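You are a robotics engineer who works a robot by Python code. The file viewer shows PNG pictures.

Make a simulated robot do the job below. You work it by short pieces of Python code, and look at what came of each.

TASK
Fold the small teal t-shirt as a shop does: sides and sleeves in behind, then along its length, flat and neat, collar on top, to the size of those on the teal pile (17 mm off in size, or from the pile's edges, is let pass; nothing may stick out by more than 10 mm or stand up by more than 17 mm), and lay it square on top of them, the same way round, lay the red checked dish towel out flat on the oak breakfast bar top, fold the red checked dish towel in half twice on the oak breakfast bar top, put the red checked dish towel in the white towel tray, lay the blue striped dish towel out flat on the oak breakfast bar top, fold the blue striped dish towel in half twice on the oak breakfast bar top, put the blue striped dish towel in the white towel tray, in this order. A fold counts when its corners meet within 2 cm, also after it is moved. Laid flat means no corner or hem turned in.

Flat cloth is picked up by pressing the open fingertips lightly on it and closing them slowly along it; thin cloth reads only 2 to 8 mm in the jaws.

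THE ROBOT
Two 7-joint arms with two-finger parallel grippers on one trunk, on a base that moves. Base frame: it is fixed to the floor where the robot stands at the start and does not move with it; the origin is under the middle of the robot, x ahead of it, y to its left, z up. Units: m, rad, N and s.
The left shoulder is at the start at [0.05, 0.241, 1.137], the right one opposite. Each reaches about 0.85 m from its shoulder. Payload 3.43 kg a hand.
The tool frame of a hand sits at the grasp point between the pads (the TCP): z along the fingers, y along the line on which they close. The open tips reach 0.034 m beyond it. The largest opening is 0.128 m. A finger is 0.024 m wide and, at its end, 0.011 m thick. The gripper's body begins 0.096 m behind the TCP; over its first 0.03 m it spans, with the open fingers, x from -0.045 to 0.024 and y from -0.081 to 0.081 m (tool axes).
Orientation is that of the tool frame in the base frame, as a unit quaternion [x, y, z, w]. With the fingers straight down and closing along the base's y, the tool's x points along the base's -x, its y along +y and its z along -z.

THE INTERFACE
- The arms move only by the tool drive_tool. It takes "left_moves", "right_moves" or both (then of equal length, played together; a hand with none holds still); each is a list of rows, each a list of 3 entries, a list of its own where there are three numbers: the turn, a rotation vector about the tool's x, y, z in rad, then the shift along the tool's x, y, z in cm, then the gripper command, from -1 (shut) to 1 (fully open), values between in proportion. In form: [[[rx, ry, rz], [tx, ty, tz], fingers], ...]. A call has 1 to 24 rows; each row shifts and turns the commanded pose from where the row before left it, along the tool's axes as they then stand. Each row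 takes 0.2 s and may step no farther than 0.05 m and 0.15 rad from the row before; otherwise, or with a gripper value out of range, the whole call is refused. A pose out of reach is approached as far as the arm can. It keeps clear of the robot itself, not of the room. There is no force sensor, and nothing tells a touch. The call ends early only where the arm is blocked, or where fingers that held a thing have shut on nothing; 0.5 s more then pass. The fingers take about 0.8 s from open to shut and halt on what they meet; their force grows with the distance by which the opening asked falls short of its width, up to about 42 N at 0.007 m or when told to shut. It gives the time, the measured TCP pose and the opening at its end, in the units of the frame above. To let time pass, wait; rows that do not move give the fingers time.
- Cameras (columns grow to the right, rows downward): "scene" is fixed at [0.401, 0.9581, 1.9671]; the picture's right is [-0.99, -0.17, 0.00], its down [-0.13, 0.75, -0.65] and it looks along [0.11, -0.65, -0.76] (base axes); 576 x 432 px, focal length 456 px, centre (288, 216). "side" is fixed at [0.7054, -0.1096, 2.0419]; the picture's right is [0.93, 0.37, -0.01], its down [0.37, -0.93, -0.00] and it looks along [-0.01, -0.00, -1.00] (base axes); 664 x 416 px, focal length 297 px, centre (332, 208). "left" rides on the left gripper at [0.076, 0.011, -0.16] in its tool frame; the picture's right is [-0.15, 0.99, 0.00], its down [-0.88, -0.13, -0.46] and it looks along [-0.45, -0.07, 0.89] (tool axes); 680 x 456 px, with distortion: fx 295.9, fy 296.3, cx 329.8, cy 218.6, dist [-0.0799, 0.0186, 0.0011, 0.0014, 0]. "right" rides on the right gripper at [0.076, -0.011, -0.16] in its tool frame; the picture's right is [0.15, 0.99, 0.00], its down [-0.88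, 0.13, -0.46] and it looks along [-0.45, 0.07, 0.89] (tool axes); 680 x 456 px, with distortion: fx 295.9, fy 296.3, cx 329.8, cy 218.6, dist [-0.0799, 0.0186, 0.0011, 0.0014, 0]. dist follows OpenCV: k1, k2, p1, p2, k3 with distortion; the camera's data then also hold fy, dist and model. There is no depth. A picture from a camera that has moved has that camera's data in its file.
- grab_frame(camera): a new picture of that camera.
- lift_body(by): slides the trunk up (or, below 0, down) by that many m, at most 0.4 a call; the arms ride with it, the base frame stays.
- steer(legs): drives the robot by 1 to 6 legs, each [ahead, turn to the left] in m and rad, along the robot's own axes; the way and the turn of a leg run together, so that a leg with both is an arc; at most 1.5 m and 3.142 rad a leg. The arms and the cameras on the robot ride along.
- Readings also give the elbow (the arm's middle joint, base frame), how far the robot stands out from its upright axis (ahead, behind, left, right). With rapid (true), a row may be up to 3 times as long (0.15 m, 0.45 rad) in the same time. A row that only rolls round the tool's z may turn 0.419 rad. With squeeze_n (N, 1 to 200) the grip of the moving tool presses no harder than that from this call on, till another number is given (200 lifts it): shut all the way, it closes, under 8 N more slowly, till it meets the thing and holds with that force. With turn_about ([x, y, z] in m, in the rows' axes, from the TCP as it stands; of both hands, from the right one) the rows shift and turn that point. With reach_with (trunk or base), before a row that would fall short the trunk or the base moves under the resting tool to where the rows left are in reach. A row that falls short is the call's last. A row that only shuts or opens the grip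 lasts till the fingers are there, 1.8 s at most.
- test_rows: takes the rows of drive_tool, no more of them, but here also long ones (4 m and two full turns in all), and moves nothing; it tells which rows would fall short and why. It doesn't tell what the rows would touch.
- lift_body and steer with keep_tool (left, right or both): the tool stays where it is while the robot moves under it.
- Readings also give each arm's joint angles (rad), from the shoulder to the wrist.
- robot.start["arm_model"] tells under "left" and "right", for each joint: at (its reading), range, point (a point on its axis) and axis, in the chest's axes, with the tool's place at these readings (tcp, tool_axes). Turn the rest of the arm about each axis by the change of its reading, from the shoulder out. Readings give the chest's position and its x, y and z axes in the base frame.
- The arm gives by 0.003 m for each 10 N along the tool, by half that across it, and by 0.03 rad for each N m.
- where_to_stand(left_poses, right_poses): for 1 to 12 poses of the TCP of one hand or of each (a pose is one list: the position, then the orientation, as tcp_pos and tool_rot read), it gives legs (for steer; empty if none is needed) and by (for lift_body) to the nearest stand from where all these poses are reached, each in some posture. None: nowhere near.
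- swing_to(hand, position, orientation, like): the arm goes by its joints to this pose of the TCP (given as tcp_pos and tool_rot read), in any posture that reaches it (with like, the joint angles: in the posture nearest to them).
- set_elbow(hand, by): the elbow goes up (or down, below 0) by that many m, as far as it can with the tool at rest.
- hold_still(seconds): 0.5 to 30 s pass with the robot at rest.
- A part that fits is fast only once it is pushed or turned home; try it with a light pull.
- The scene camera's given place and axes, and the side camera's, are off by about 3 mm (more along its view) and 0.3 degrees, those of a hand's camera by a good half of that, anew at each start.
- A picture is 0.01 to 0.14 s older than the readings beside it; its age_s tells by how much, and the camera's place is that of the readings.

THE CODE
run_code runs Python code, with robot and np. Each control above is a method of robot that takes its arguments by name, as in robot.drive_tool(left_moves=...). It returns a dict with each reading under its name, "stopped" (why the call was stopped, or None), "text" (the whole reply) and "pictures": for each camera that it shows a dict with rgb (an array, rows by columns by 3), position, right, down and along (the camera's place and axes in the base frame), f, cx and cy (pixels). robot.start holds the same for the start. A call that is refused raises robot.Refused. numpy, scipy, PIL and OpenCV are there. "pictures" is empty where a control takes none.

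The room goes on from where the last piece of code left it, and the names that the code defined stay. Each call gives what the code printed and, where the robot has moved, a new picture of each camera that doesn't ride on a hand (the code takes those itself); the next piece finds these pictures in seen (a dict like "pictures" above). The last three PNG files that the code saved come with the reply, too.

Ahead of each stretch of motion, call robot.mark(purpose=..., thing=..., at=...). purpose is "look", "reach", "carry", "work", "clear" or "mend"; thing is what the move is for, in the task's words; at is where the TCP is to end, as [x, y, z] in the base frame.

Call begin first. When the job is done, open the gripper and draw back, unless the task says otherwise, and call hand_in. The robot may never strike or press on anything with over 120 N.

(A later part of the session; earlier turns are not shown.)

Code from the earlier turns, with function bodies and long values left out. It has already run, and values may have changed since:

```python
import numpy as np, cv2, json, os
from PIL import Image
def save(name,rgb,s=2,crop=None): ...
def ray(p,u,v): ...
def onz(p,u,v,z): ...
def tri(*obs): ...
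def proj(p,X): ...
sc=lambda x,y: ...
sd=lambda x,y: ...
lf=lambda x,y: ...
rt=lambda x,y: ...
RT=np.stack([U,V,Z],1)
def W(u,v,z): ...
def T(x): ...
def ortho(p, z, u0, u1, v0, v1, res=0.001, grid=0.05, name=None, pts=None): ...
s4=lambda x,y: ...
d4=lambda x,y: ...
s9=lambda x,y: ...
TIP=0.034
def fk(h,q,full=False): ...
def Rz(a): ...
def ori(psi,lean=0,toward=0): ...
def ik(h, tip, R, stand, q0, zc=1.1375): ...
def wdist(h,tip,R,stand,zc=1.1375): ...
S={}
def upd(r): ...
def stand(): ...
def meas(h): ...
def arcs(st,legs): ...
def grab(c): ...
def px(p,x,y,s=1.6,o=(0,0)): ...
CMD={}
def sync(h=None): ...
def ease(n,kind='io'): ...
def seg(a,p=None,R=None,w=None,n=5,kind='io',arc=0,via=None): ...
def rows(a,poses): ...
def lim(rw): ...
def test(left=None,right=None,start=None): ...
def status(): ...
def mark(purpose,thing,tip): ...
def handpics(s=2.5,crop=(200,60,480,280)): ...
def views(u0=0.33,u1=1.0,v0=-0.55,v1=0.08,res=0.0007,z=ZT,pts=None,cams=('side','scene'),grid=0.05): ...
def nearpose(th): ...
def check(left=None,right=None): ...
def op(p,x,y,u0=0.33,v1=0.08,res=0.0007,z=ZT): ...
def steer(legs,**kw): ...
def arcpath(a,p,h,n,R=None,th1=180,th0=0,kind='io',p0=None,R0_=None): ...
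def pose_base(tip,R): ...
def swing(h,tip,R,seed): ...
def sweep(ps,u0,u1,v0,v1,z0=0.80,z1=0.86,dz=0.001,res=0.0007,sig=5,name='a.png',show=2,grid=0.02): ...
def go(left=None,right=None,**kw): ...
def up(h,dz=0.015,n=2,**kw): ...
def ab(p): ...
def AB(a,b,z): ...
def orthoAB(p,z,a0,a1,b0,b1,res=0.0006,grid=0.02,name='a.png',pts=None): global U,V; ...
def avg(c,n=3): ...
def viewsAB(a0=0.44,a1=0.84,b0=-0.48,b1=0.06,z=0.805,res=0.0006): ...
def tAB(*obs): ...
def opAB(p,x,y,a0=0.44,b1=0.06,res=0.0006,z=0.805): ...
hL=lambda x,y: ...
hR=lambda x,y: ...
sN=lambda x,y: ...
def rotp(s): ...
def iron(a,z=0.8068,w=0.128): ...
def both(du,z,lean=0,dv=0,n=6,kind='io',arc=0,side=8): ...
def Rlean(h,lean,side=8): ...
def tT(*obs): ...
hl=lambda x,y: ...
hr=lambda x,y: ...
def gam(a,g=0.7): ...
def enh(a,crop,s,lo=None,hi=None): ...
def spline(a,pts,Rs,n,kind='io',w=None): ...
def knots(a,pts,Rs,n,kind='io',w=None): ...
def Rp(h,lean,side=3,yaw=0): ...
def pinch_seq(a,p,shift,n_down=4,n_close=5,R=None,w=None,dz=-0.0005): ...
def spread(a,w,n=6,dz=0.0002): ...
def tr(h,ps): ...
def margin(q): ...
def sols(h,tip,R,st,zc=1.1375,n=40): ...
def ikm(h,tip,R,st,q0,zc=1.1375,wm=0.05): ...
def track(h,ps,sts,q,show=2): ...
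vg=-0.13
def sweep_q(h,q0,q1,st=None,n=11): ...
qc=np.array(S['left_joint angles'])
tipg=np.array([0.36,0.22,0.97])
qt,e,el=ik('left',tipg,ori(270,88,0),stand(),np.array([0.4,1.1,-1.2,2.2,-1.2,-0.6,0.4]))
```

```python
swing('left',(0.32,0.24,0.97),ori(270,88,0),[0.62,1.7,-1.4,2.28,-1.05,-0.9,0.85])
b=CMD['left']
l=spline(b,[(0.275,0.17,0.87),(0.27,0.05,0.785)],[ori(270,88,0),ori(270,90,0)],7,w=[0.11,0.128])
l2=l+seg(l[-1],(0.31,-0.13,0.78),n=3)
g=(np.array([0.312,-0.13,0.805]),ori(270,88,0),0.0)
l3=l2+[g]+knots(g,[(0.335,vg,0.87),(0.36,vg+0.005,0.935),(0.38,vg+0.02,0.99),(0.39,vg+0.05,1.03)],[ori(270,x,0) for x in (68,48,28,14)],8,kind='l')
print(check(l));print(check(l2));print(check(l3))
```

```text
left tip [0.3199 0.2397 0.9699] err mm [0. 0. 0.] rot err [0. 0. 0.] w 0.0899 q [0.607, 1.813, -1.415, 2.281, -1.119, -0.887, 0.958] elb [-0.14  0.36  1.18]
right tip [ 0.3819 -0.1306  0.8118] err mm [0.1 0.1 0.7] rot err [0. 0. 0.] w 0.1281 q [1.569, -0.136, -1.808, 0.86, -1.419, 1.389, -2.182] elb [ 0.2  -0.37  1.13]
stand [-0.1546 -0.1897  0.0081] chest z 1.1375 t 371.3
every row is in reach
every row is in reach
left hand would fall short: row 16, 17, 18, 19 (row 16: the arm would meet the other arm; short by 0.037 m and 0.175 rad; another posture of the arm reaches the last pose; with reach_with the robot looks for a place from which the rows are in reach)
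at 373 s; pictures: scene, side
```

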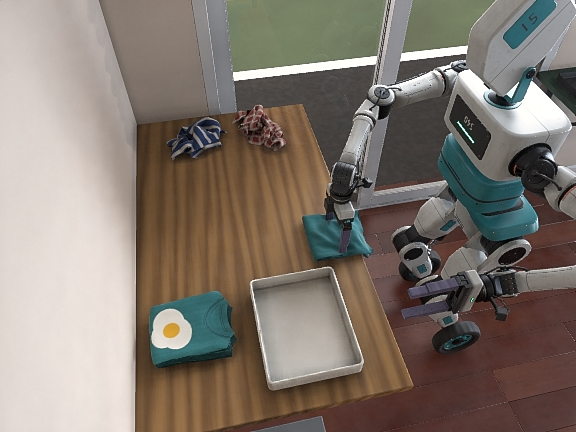

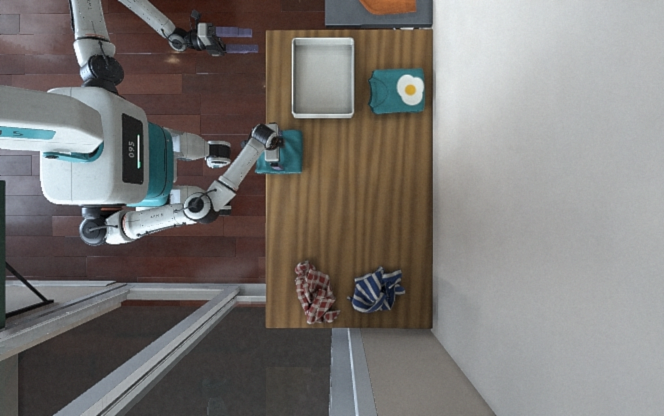

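```python
go(l)
L=avg('left',4)
save('a.png',gam(np.rot90(L['rgb'],1)),1.8)
print(L['right'],L['down'])
```

```text
left tip [0.271  0.0499 0.7843] err mm [ 1.  -0.1 -0.7] rot err [ 0.001 -0.004  0.004] w 0.1281 q [0.353, 0.955, -1.641, 1.974, -1.304, -1.449, 0.541] elb [-0.04  0.29  0.95]
right tip [ 0.3818 -0.1306  0.8119] err mm [0.  0.1 0.8] rot err [0. 0. 0.] w 0.1281 q [1.569, -0.136, -1.806, 0.86, -1.419, 1.391, -2.182] elb [ 0.2  -0.37  1.13]
stand [-0.1546 -0.1897  0.0081] chest z 1.1372 t 379.1
[ 0.0555 -0.1357  0.9892] [-0.0902 -0.9874 -0.1304]
at 380 s; pictures: scene, side, a.png
```

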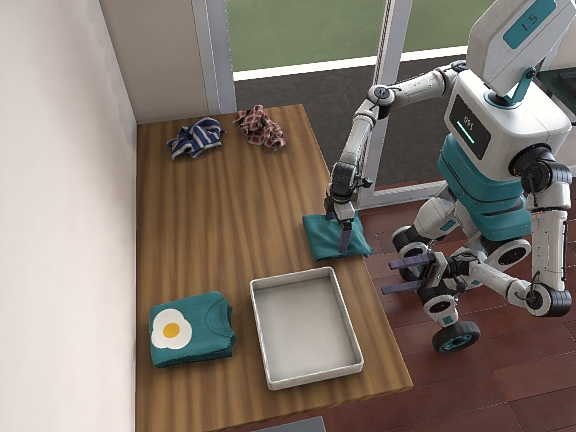

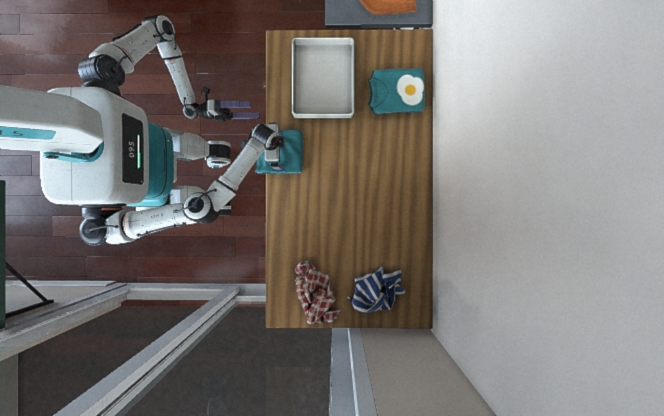

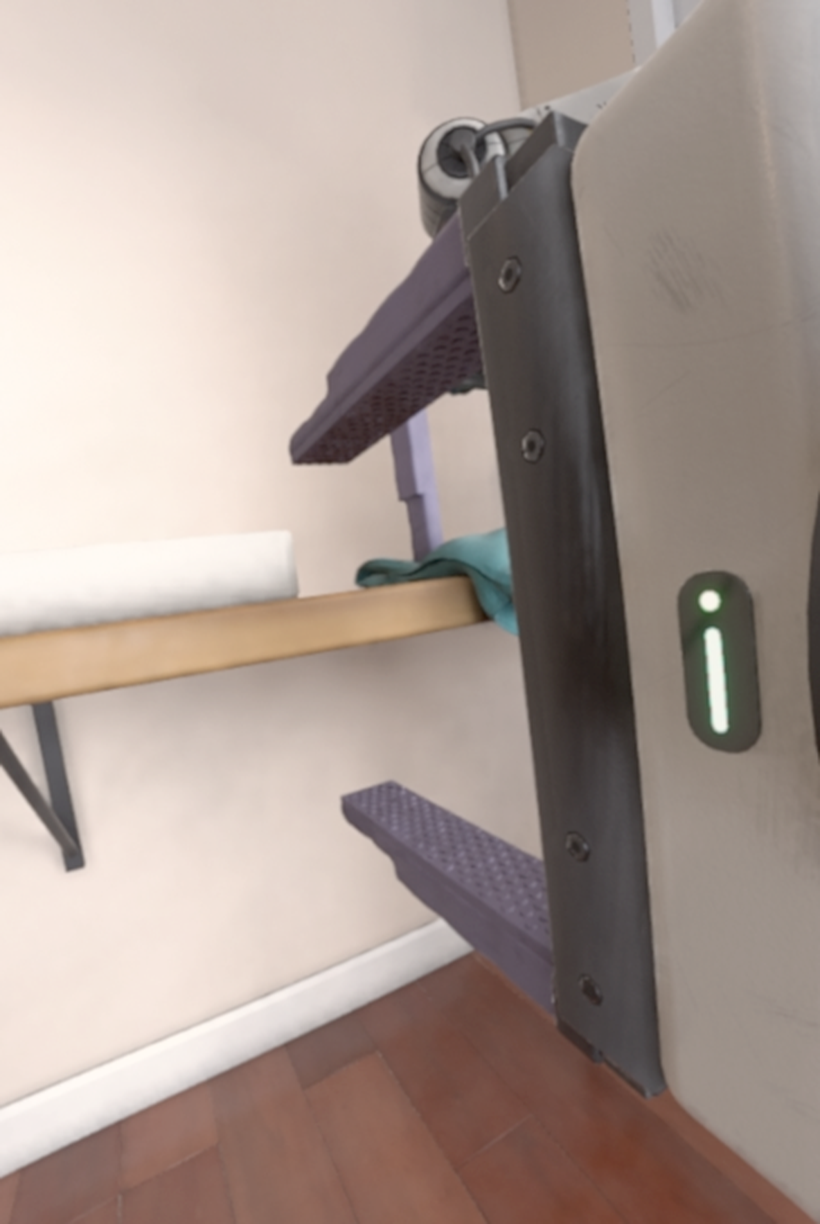

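```python
b=CMD['left']
L1=L
go(seg(b,(0.262,-0.10,0.778),n=6))
L=avg('left',6)
save('a.png',gam(np.rot90(L['rgb'][110:310,180:480],1)),4.5)
```

```text
left tip [ 0.2629 -0.1001  0.7771] err mm [ 0.9 -0.1 -0.9] rot err [ 0.003 -0.002  0.004] w 0.1281 q [0.311, 0.504, -1.627, 1.829, -1.286, -1.543, 0.25] elb [-0.02  0.18  0.87]
right tip [ 0.3819 -0.1307  0.8118] err mm [ 0.1 -0.   0.7] rot err [0. 0. 0.] w 0.1281 q [1.569, -0.136, -1.808, 0.859, -1.419, 1.389, -2.182] elb [ 0.2  -0.37  1.13]
stand [-0.1546 -0.1897  0.0081] chest z 1.1377 t 381.3
at 381 s; pictures: scene, side, a.png
```

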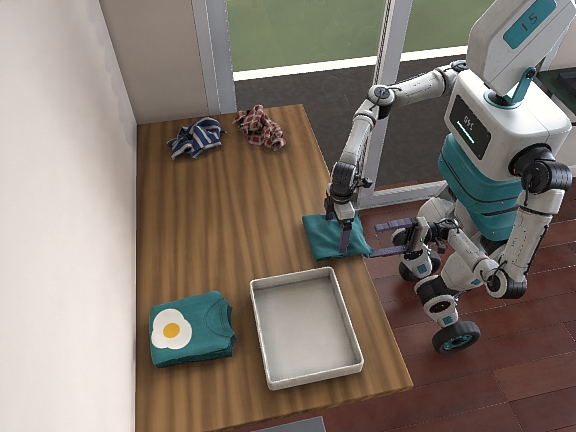

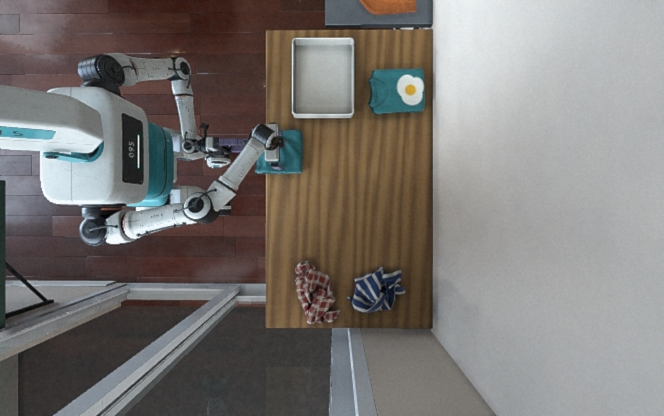

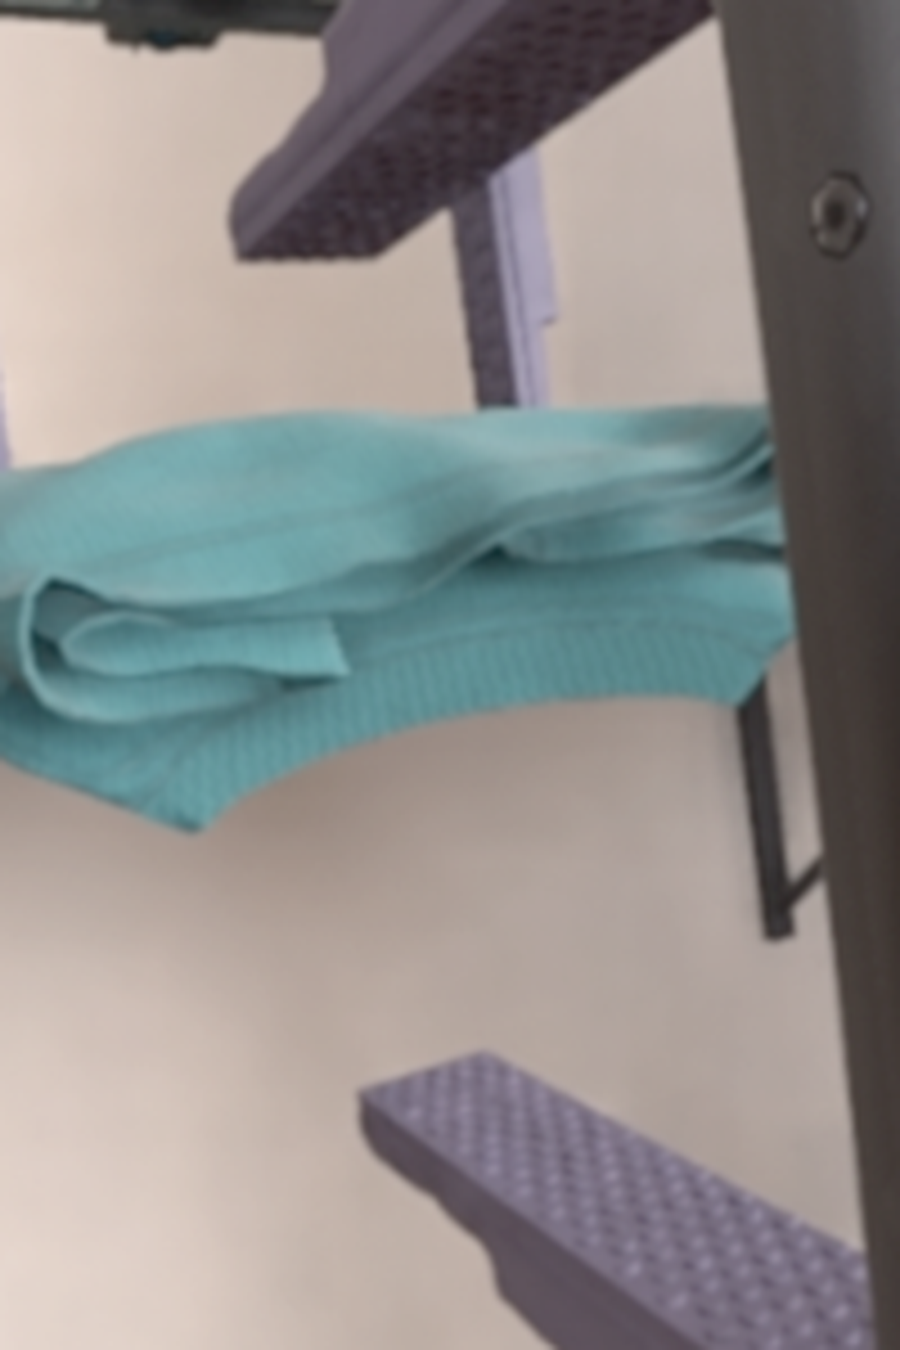

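```python
def rp(p,x,y,s=4.5,crop=(180,110,480,310)): return (p,crop[2]-y/s-.5,crop[1]+x/s-.5)
def onv(obs,v):
    o,d=ray(*obs);o=T(o);d=RT.T@d;return (o+d*(v-o[1])/d[1]).round(4)
def onu(obs,u):
    o,d=ray(*obs);o=T(o);d=RT.T@d;return (o+d*(u-o[0])/d[0]).round(4)
for nm,xy in (('tipL',(198,830)),('tipR',(738,706)),('mid',(480,712)),('flapL corner',(347,675)),('hem mid',(470,565)),('flapR corner',(503,548)),('top',(330,410))):
    print(nm,[onu(rp(L,*xy),u).tolist() for u in (0.27,0.285,0.30)])
Sd=avg('side');Sc=avg('scene')
Image.fromarray(enh(Sc['rgb'],(335,205,395,270),14)).save('c.png')
```

```text
tipL [[0.27, -0.0722, 0.7574], [0.285, -0.0757, 0.755], [0.3, -0.0792, 0.7527]]
tipR [[0.27, -0.1756, 0.76], [0.285, -0.1868, 0.7578], [0.3, -0.198, 0.7557]]
mid [[0.27, -0.1224, 0.7676], [0.285, -0.1296, 0.766], [0.3, -0.1369, 0.7644]]
flapL corner [[0.27, -0.0998, 0.7773], [0.285, -0.1053, 0.7764], [0.3, -0.1109, 0.7755]]
hem mid [[0.27, -0.1242, 0.7923], [0.285, -0.1316, 0.7925], [0.3, -0.1389, 0.7928]]
flapR corner [[0.27, -0.1308, 0.7944], [0.285, -0.1387, 0.7948], [0.3, -0.1465, 0.7953]]
top [[0.27, -0.1031, 0.8196], [0.285, -0.1089, 0.8219], [0.3, -0.1147, 0.8242]]
at 381 s; pictures: c.png
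```

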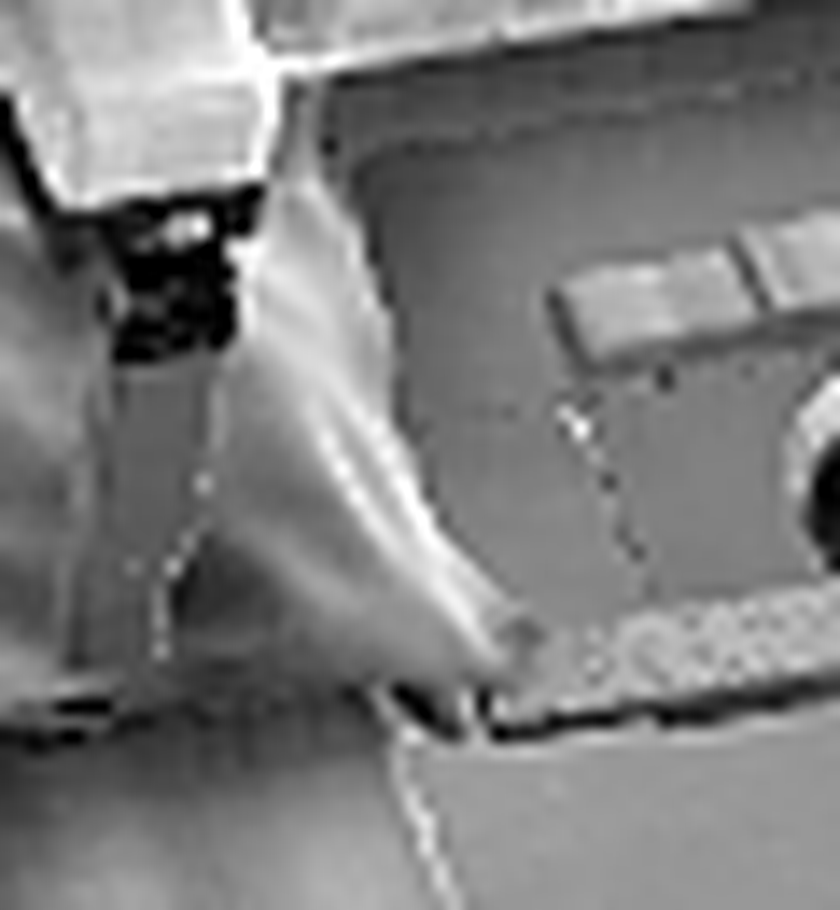

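```python
def lowP(Pu,v,Pz,phi,w,psi=270):
    n=np.array([-np.sin(np.radians(phi)),0,np.cos(np.radians(phi))])
    return (np.array([Pu,v,Pz])+n*w/2,ori(psi,90+phi,0),w)
def chain(a,keys,n):
    return knots(a,[k[0] for k in keys],[k[1] for k in keys],n,w=[k[2] for k in keys])
b=CMD['left'];a=CMD['right']
for phi in (32,26,20):
    l=seg(b,*lowP(0.300,-0.130,0.725,phi,0.128),n=5)
    l+=chain(l[-1],[lowP(0.307,-0.130,0.76,phi,0.105),lowP(0.308,-0.130,0.795,phi,0.07)],7)
    r=seg(a,a[0]+[-0.007,0,0],n=3)
    print(phi,check(l,r))
```

```text
32 every row is in reach
26 every row is in reach
20 every row is in reach
at 381 s; pictures: scene, side
```

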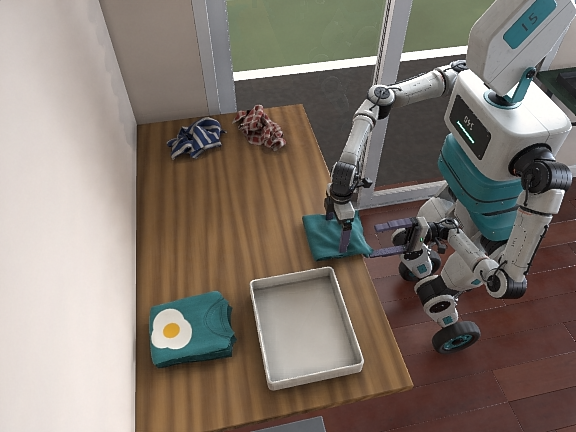

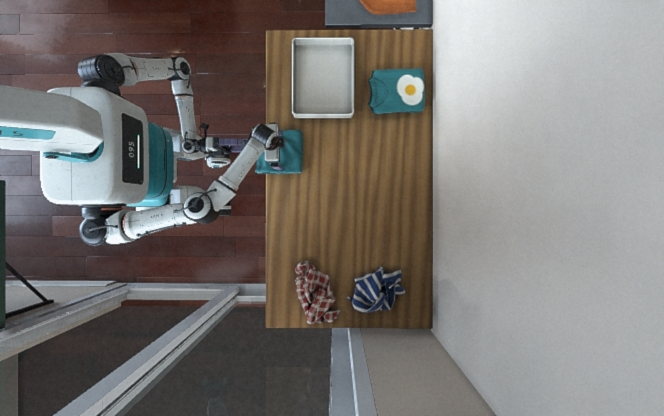

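```python
phi=32
l=seg(b,*lowP(0.300,-0.130,0.722,phi,0.128),n=5)
l+=chain(l[-1],[lowP(0.3065,-0.130,0.76,phi,0.105),lowP(0.307,-0.130,0.795,phi,0.07)],7)
go(l,r)
L=avg('left',6)
save('a.png',gam(np.rot90(L['rgb'][60:310,200:480],1)),4.5)
Sc=avg('scene');Image.fromarray(enh(Sc['rgb'],(335,205,395,270),14)).save('c.png')
```

```text
left tip [ 0.2893 -0.1295  0.8238] err mm [ 0.9  0.5 -0.9] rot err [-0.002 -0.003 -0.001] w 0.0699 q [0.403, 0.25, -1.663, 1.241, -1.681, -1.737, 0.569] elb [0.01 0.11 0.86]
right tip [ 0.3747 -0.1303  0.8117] err mm [-0.1  0.4  0.6] rot err [-0. -0. -0.] w 0.1281 q [1.574, -0.119, -1.81, 0.911, -1.422, 1.384, -2.149] elb [ 0.2  -0.37  1.13]
stand [-0.1546 -0.1897  0.0081] chest z 1.1377 t 384.1
at 384 s; pictures: scene, side, a.png, c.png
```

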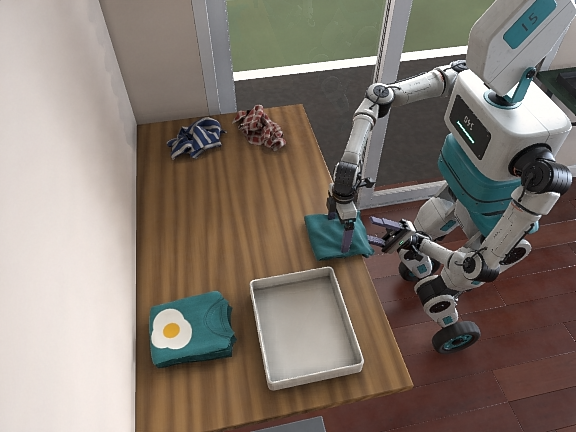

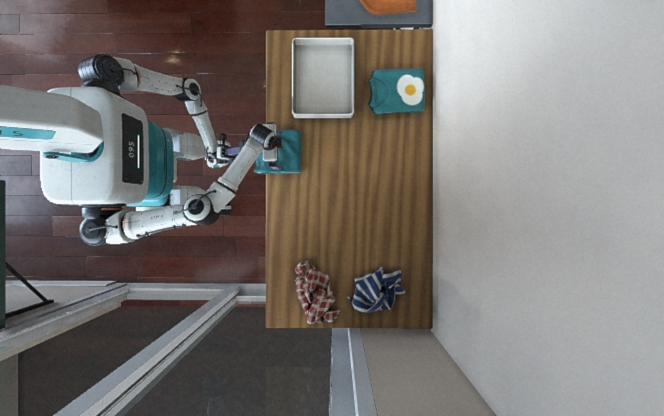

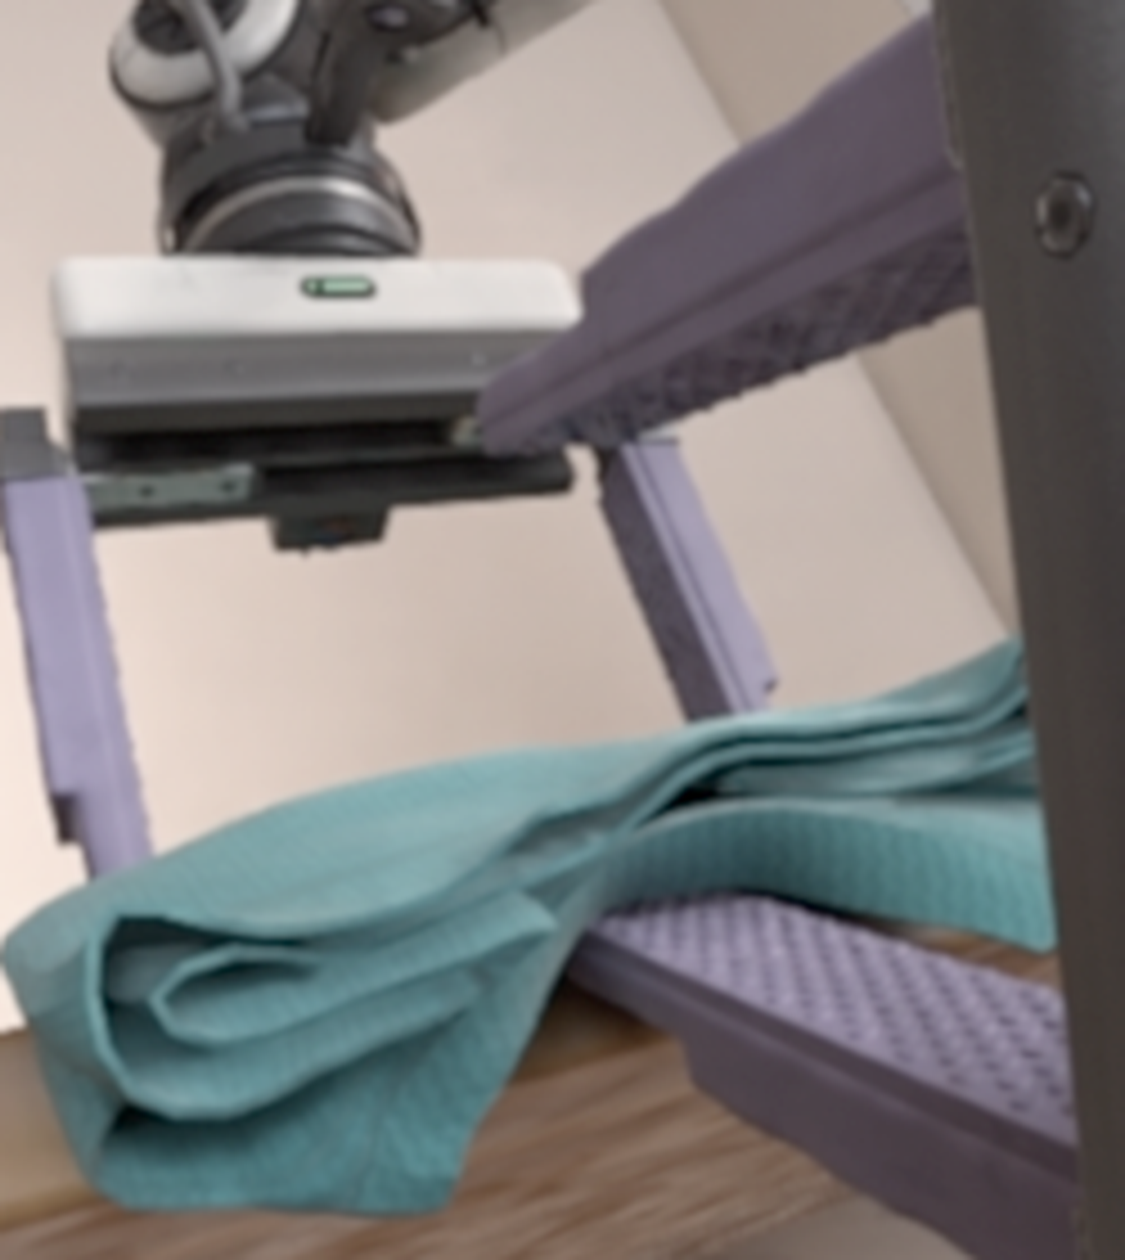

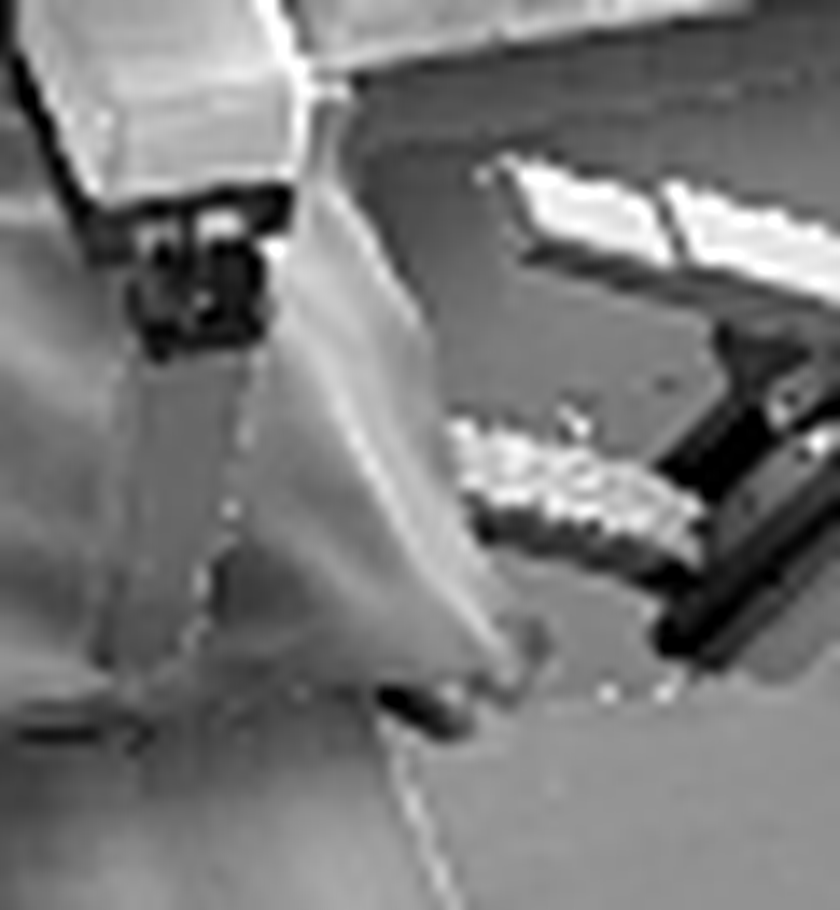

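```python
mark('mend','small teal t-shirt',(0.30,-0.13,0.80))
def rp1(p,x,y): return (p,680-y/1.8-.5,x/1.8-.5)
print('slab top',onu(rp1(L1,100,622),0.317),'bottom',onu(rp1(L1,100,686),0.317),onu(rp1(L1,400,635),0.317))
b=CMD['left']
l=chain(b,[lowP(0.297,-0.130,0.765,20,0.10),lowP(0.297,-0.130,0.735,-4,0.125)],7)
go(l)
L2=L;L=avg('left',6)
save('a.png',gam(np.rot90(L['rgb'][60:310,180:480],1)),4.5)
```

```text
slab top [0.317  0.136  0.8003] bottom [0.317  0.14   0.7748] [0.317  0.0024 0.7747]
left tip [ 0.3014 -0.1306  0.7973] err mm [ 0.  -0.6 -0.1] rot err [ 0.003 -0.001 -0.   ] w 0.1252 q [0.372, 0.433, -1.538, 1.869, -1.126, -1.475, 0.105] elb [-0.    0.16  0.87]
right tip [ 0.3747 -0.1303  0.8117] err mm [-0.1  0.4  0.6] rot err [-0. -0. -0.] w 0.1281 q [1.574, -0.119, -1.81, 0.911, -1.422, 1.384, -2.149] elb [ 0.2  -0.37  1.13]
stand [-0.1546 -0.1897  0.0081] chest z 1.1376 t 386.1
at 386 s; pictures: scene, side, a.png
```

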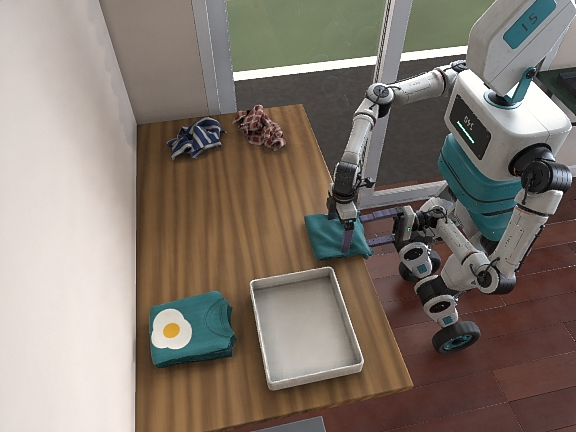

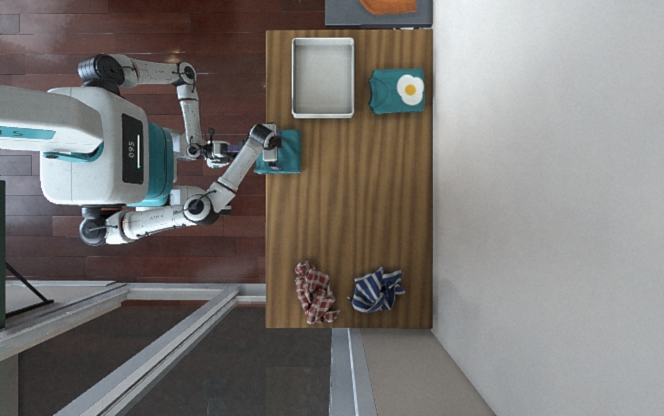

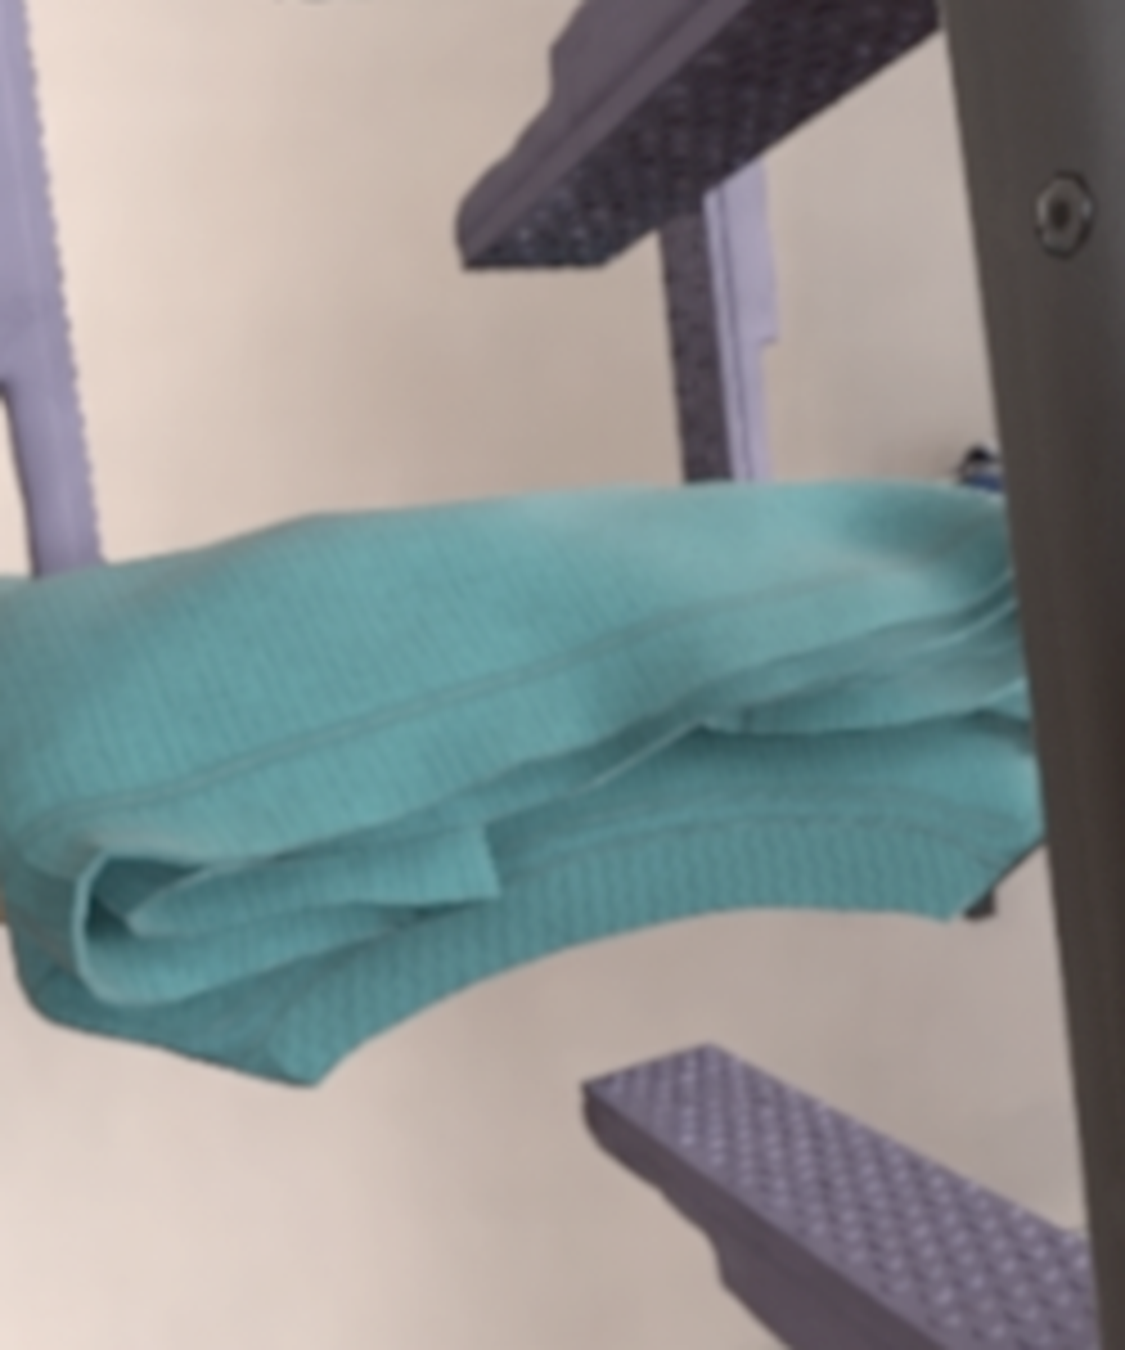

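```python
cr=(180,60,480,310)
for nm,xy in (('tipL',(312,1086)),('tipR',(950,920)),('mid',(650,922)),('mid2',(720,910)),('flapL corner',(497,893)),('flapR corner',(712,722))):
    print(nm,[onu(rp(L,*xy,4.5,cr),u).tolist() for u in (0.28,0.29,0.30,0.31)])
```

```text
tipL [[0.28, -0.0766, 0.7528], [0.29, -0.0779, 0.7488], [0.3, -0.0792, 0.7448], [0.31, -0.0805, 0.7407]]
tipR [[0.28, -0.1793, 0.7509], [0.29, -0.1866, 0.7467], [0.3, -0.1939, 0.7425], [0.31, -0.2012, 0.7384]]
mid [[0.28, -0.1266, 0.7633], [0.29, -0.1308, 0.7599], [0.3, -0.135, 0.7565], [0.31, -0.1392, 0.7531]]
mid2 [[0.28, -0.1379, 0.7625], [0.29, -0.1428, 0.759], [0.3, -0.1477, 0.7555], [0.31, -0.1526, 0.752]]
flapL corner [[0.28, -0.1046, 0.7727], [0.29, -0.1076, 0.7698], [0.3, -0.1105, 0.7669], [0.31, -0.1135, 0.764]]
flapR corner [[0.28, -0.1398, 0.7905], [0.29, -0.1448, 0.7887], [0.3, -0.1498, 0.7868], [0.31, -0.1548, 0.785]]
at 386 s; pictures: none, as the robot has not moved
```

```python
b=CMD['left']
l=seg(b,*lowP(0.334,-0.131,0.744,-4,0.125),n=3)
l+=seg(l[-1],*lowP(0.334,-0.131,0.7615,-4,0.115),n=2,kind='l')
l+=seg(l[-1],*lowP(0.309,-0.131,0.767,-4,0.10),n=4,kind='l')
l+=seg(l[-1],*lowP(0.307,-0.131,0.778,-3,0.085),n=2,kind='l')
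l+=seg(l[-1],*lowP(0.309,-0.131,0.798,0,0.06),n=3,kind='o')
go(l)
L=avg('left',6)
save('a.png',gam(np.rot90(L['rgb'][60:310,180:480],1)),4.5)
Sc=avg('scene');Image.fromarray(enh(Sc['rgb'],(335,205,395,270),14)).save('c.png')
R=avg('right',3);ortho(R,0.806,0.22,0.48,-0.26,0.0,0.0003,0.02,name='b.png');
```

```text
left tip [ 0.3098 -0.131   0.8273] err mm [ 0.8 -0.  -0.7] rot err [ 0.001 -0.004 -0.003] w 0.0602 q [0.398, 0.436, -1.531, 1.897, -1.166, -1.484, 0.086] elb [0.01 0.16 0.87]
right tip [ 0.3747 -0.1303  0.8117] err mm [-0.1  0.4  0.6] rot err [-0. -0. -0.] w 0.1281 q [1.576, -0.119, -1.808, 0.913, -1.422, 1.384, -2.147] elb [ 0.2  -0.37  1.13]
stand [-0.1546 -0.1897  0.0081] chest z 1.137 t 389.3
at 389 s; pictures: scene, side, a.png, c.png, b.png
```

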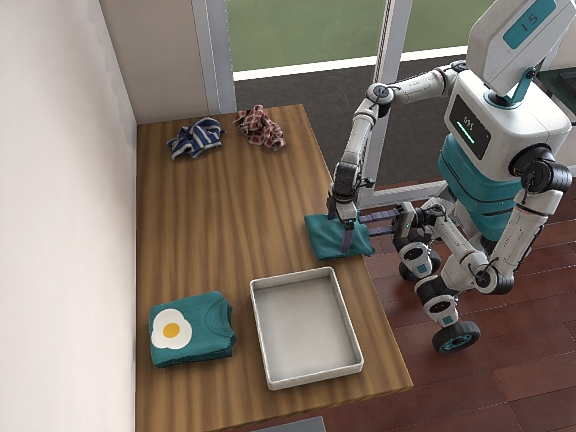

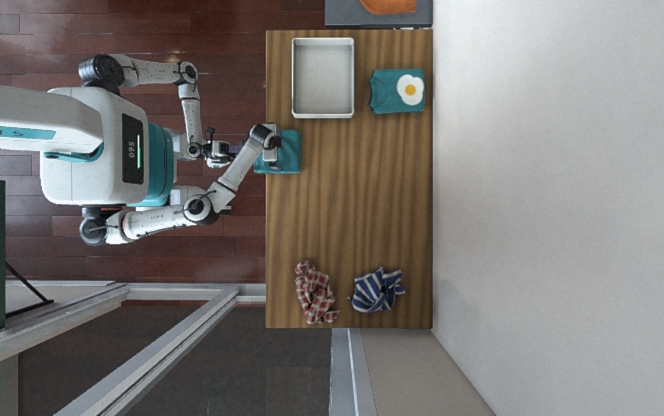

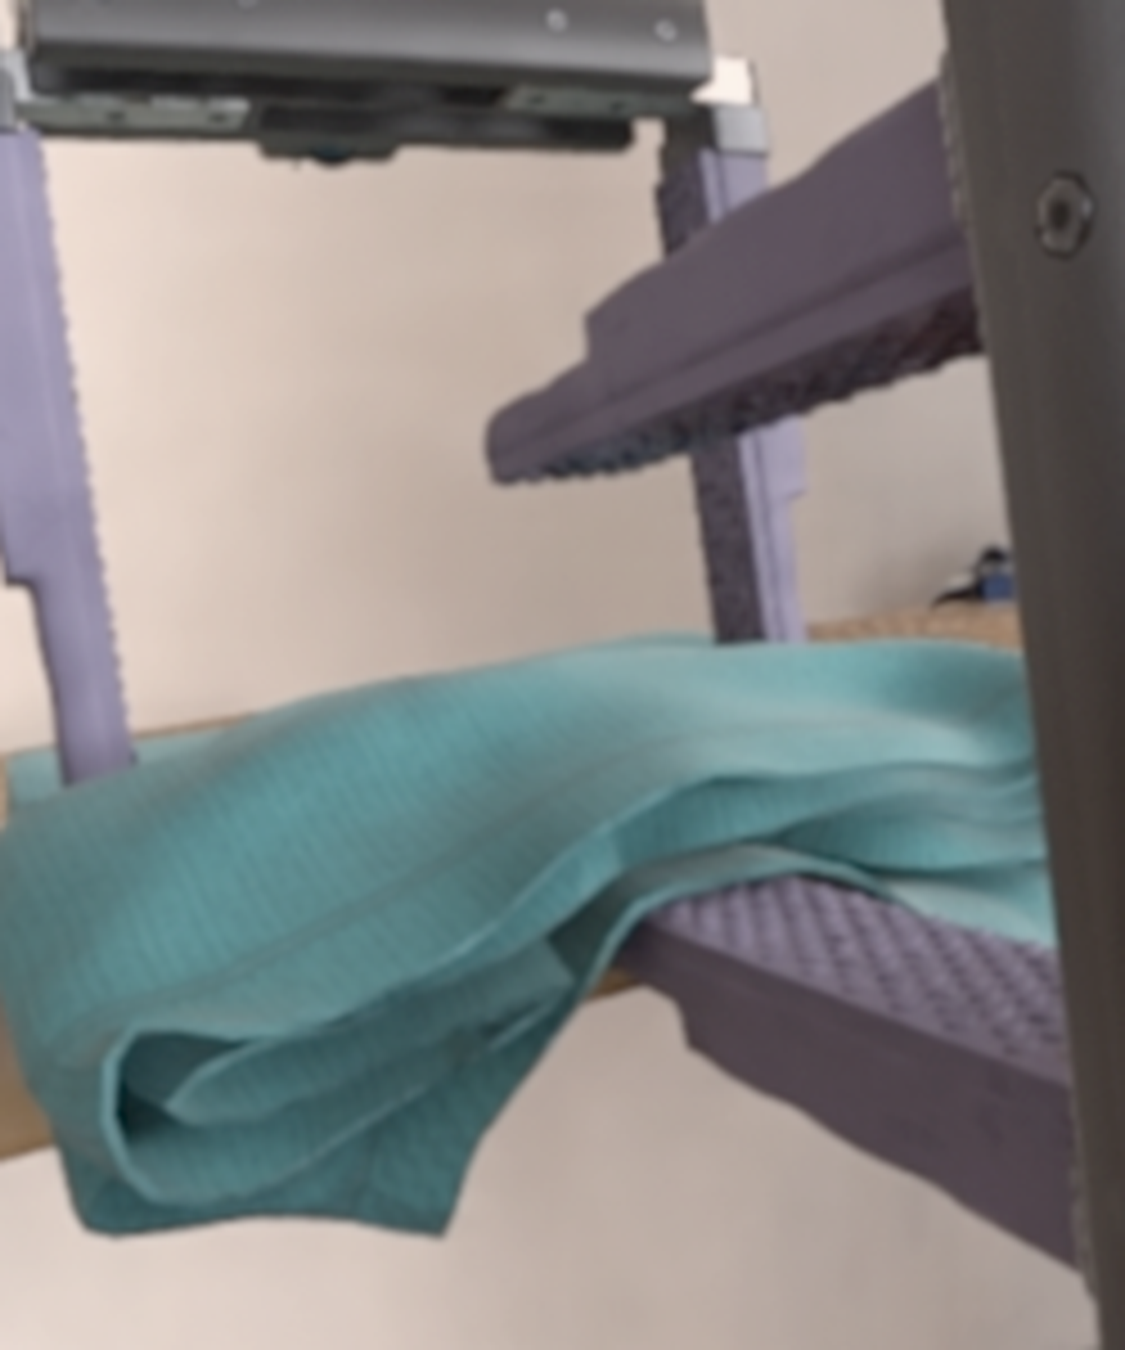

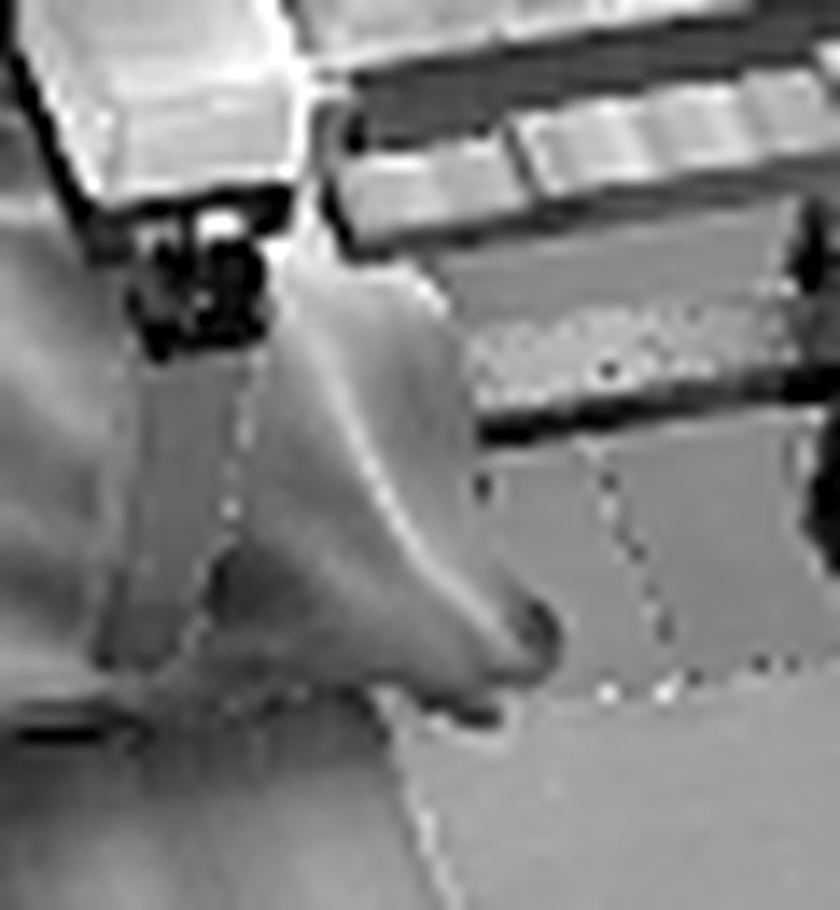

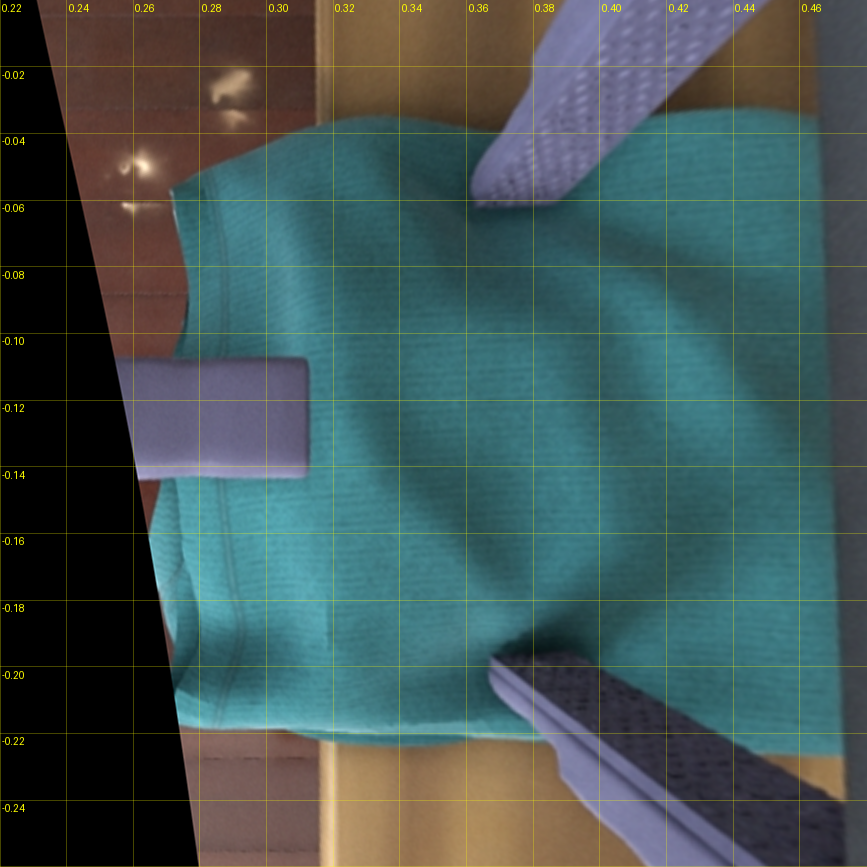

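```python
mark('reach','small teal t-shirt',(0.311,-0.131,0.803))
b=CMD['left'];a=CMD['right']
l=[lowP(0.309+0.002*s,-0.131,0.798+0.002*s,0,0.06-0.054*s) for s in (0.25,0.5,0.75,1.0)]
l+=[(l[-1][0]+[0,0,0.0002*k],l[-1][1],0.0) for k in (1,2,3)]
r=[a]*6+seg(a,a[0]+[0,0,0.05],n=3,kind='i')
r+=spline(r[-1],[(0.375,-0.25,0.93),(0.33,-0.50,0.99)],[ori(310,2,90),ori(200,6,60)],9,w=[0.10,0.05])
go(l,r)
g=CMD['left']
l=knots(g,[(0.318,-0.131,0.862),(0.338,-0.130,0.925),(0.362,-0.122,0.985),(0.385,-0.10,1.04)],[ori(270,x,0) for x in (72,52,30,10)],14)
print(check(l))
```

```text
left tip [ 0.3119 -0.131   0.8031] err mm [ 0.9  0.  -0.5] rot err [ 0.    -0.005 -0.001] w 0.007 q [0.382, 0.419, -1.538, 1.806, -1.194, -1.463, 0.161] elb [0.   0.16 0.87]
right tip [ 0.3299 -0.5003  0.99  ] err mm [-0.1 -0.3 -0. ] rot err [-0.001  0.005 -0.003] w 0.05 q [2.094, 1.002, -1.901, 1.641, -1.243, 1.58, 0.272] elb [ 0.06 -0.68  1.22]
stand [-0.1546 -0.1897  0.0081] chest z 1.1371 t 402.3
every row is in reach
at 403 s; pictures: scene, side
```

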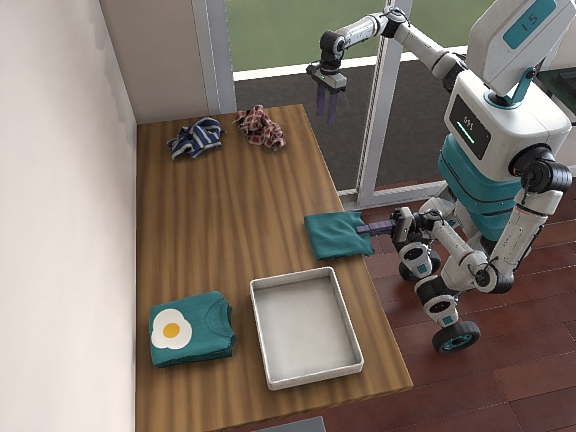

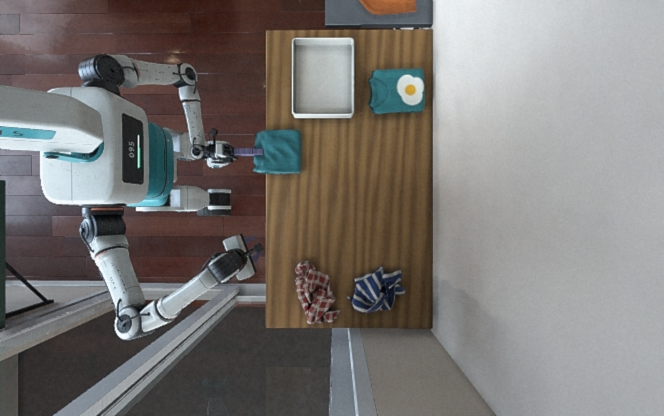

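```python
mark('carry','small teal t-shirt',(0.385,-0.10,1.04))
go(l)
L=avg('left',3);R=avg('right',3);Sc=avg('scene')
x,y=proj(Sc,W(0.385,-0.10,0.96));x=int(x);y=int(y)
save('c.png',gam(Sc['rgb']),8,(x-55,y-60,x+55,y+55))
save('a.png',gam(L['rgb']),2.2,(100,0,600,340))
print(proj(R,W(0.385,-0.10,0.96)))
save('b.png',gam(R['rgb']),1.6)
```

```text
left tip [ 0.3849 -0.1003  1.0404] err mm [-0.1 -0.3  0.4] rot err [ 0.002 -0.008 -0.001] w 0.0047 q [1.59, 0.269, -1.04, 1.379, 1.302, -2.009, -0.574] elb [0.2  0.12 1.16]
right tip [ 0.3302 -0.4996  0.9904] err mm [0.2 0.4 0.4] rot err [-0.001  0.003 -0.001] w 0.05 q [2.108, 0.998, -1.929, 1.644, -1.237, 1.562, 0.267] elb [ 0.06 -0.68  1.23]
stand [-0.1547 -0.1896  0.0081] chest z 1.1402 t 407.4
[-437.564  -400.2208]
at 409 s; pictures: scene, side, c.png, a.png, b.png
```

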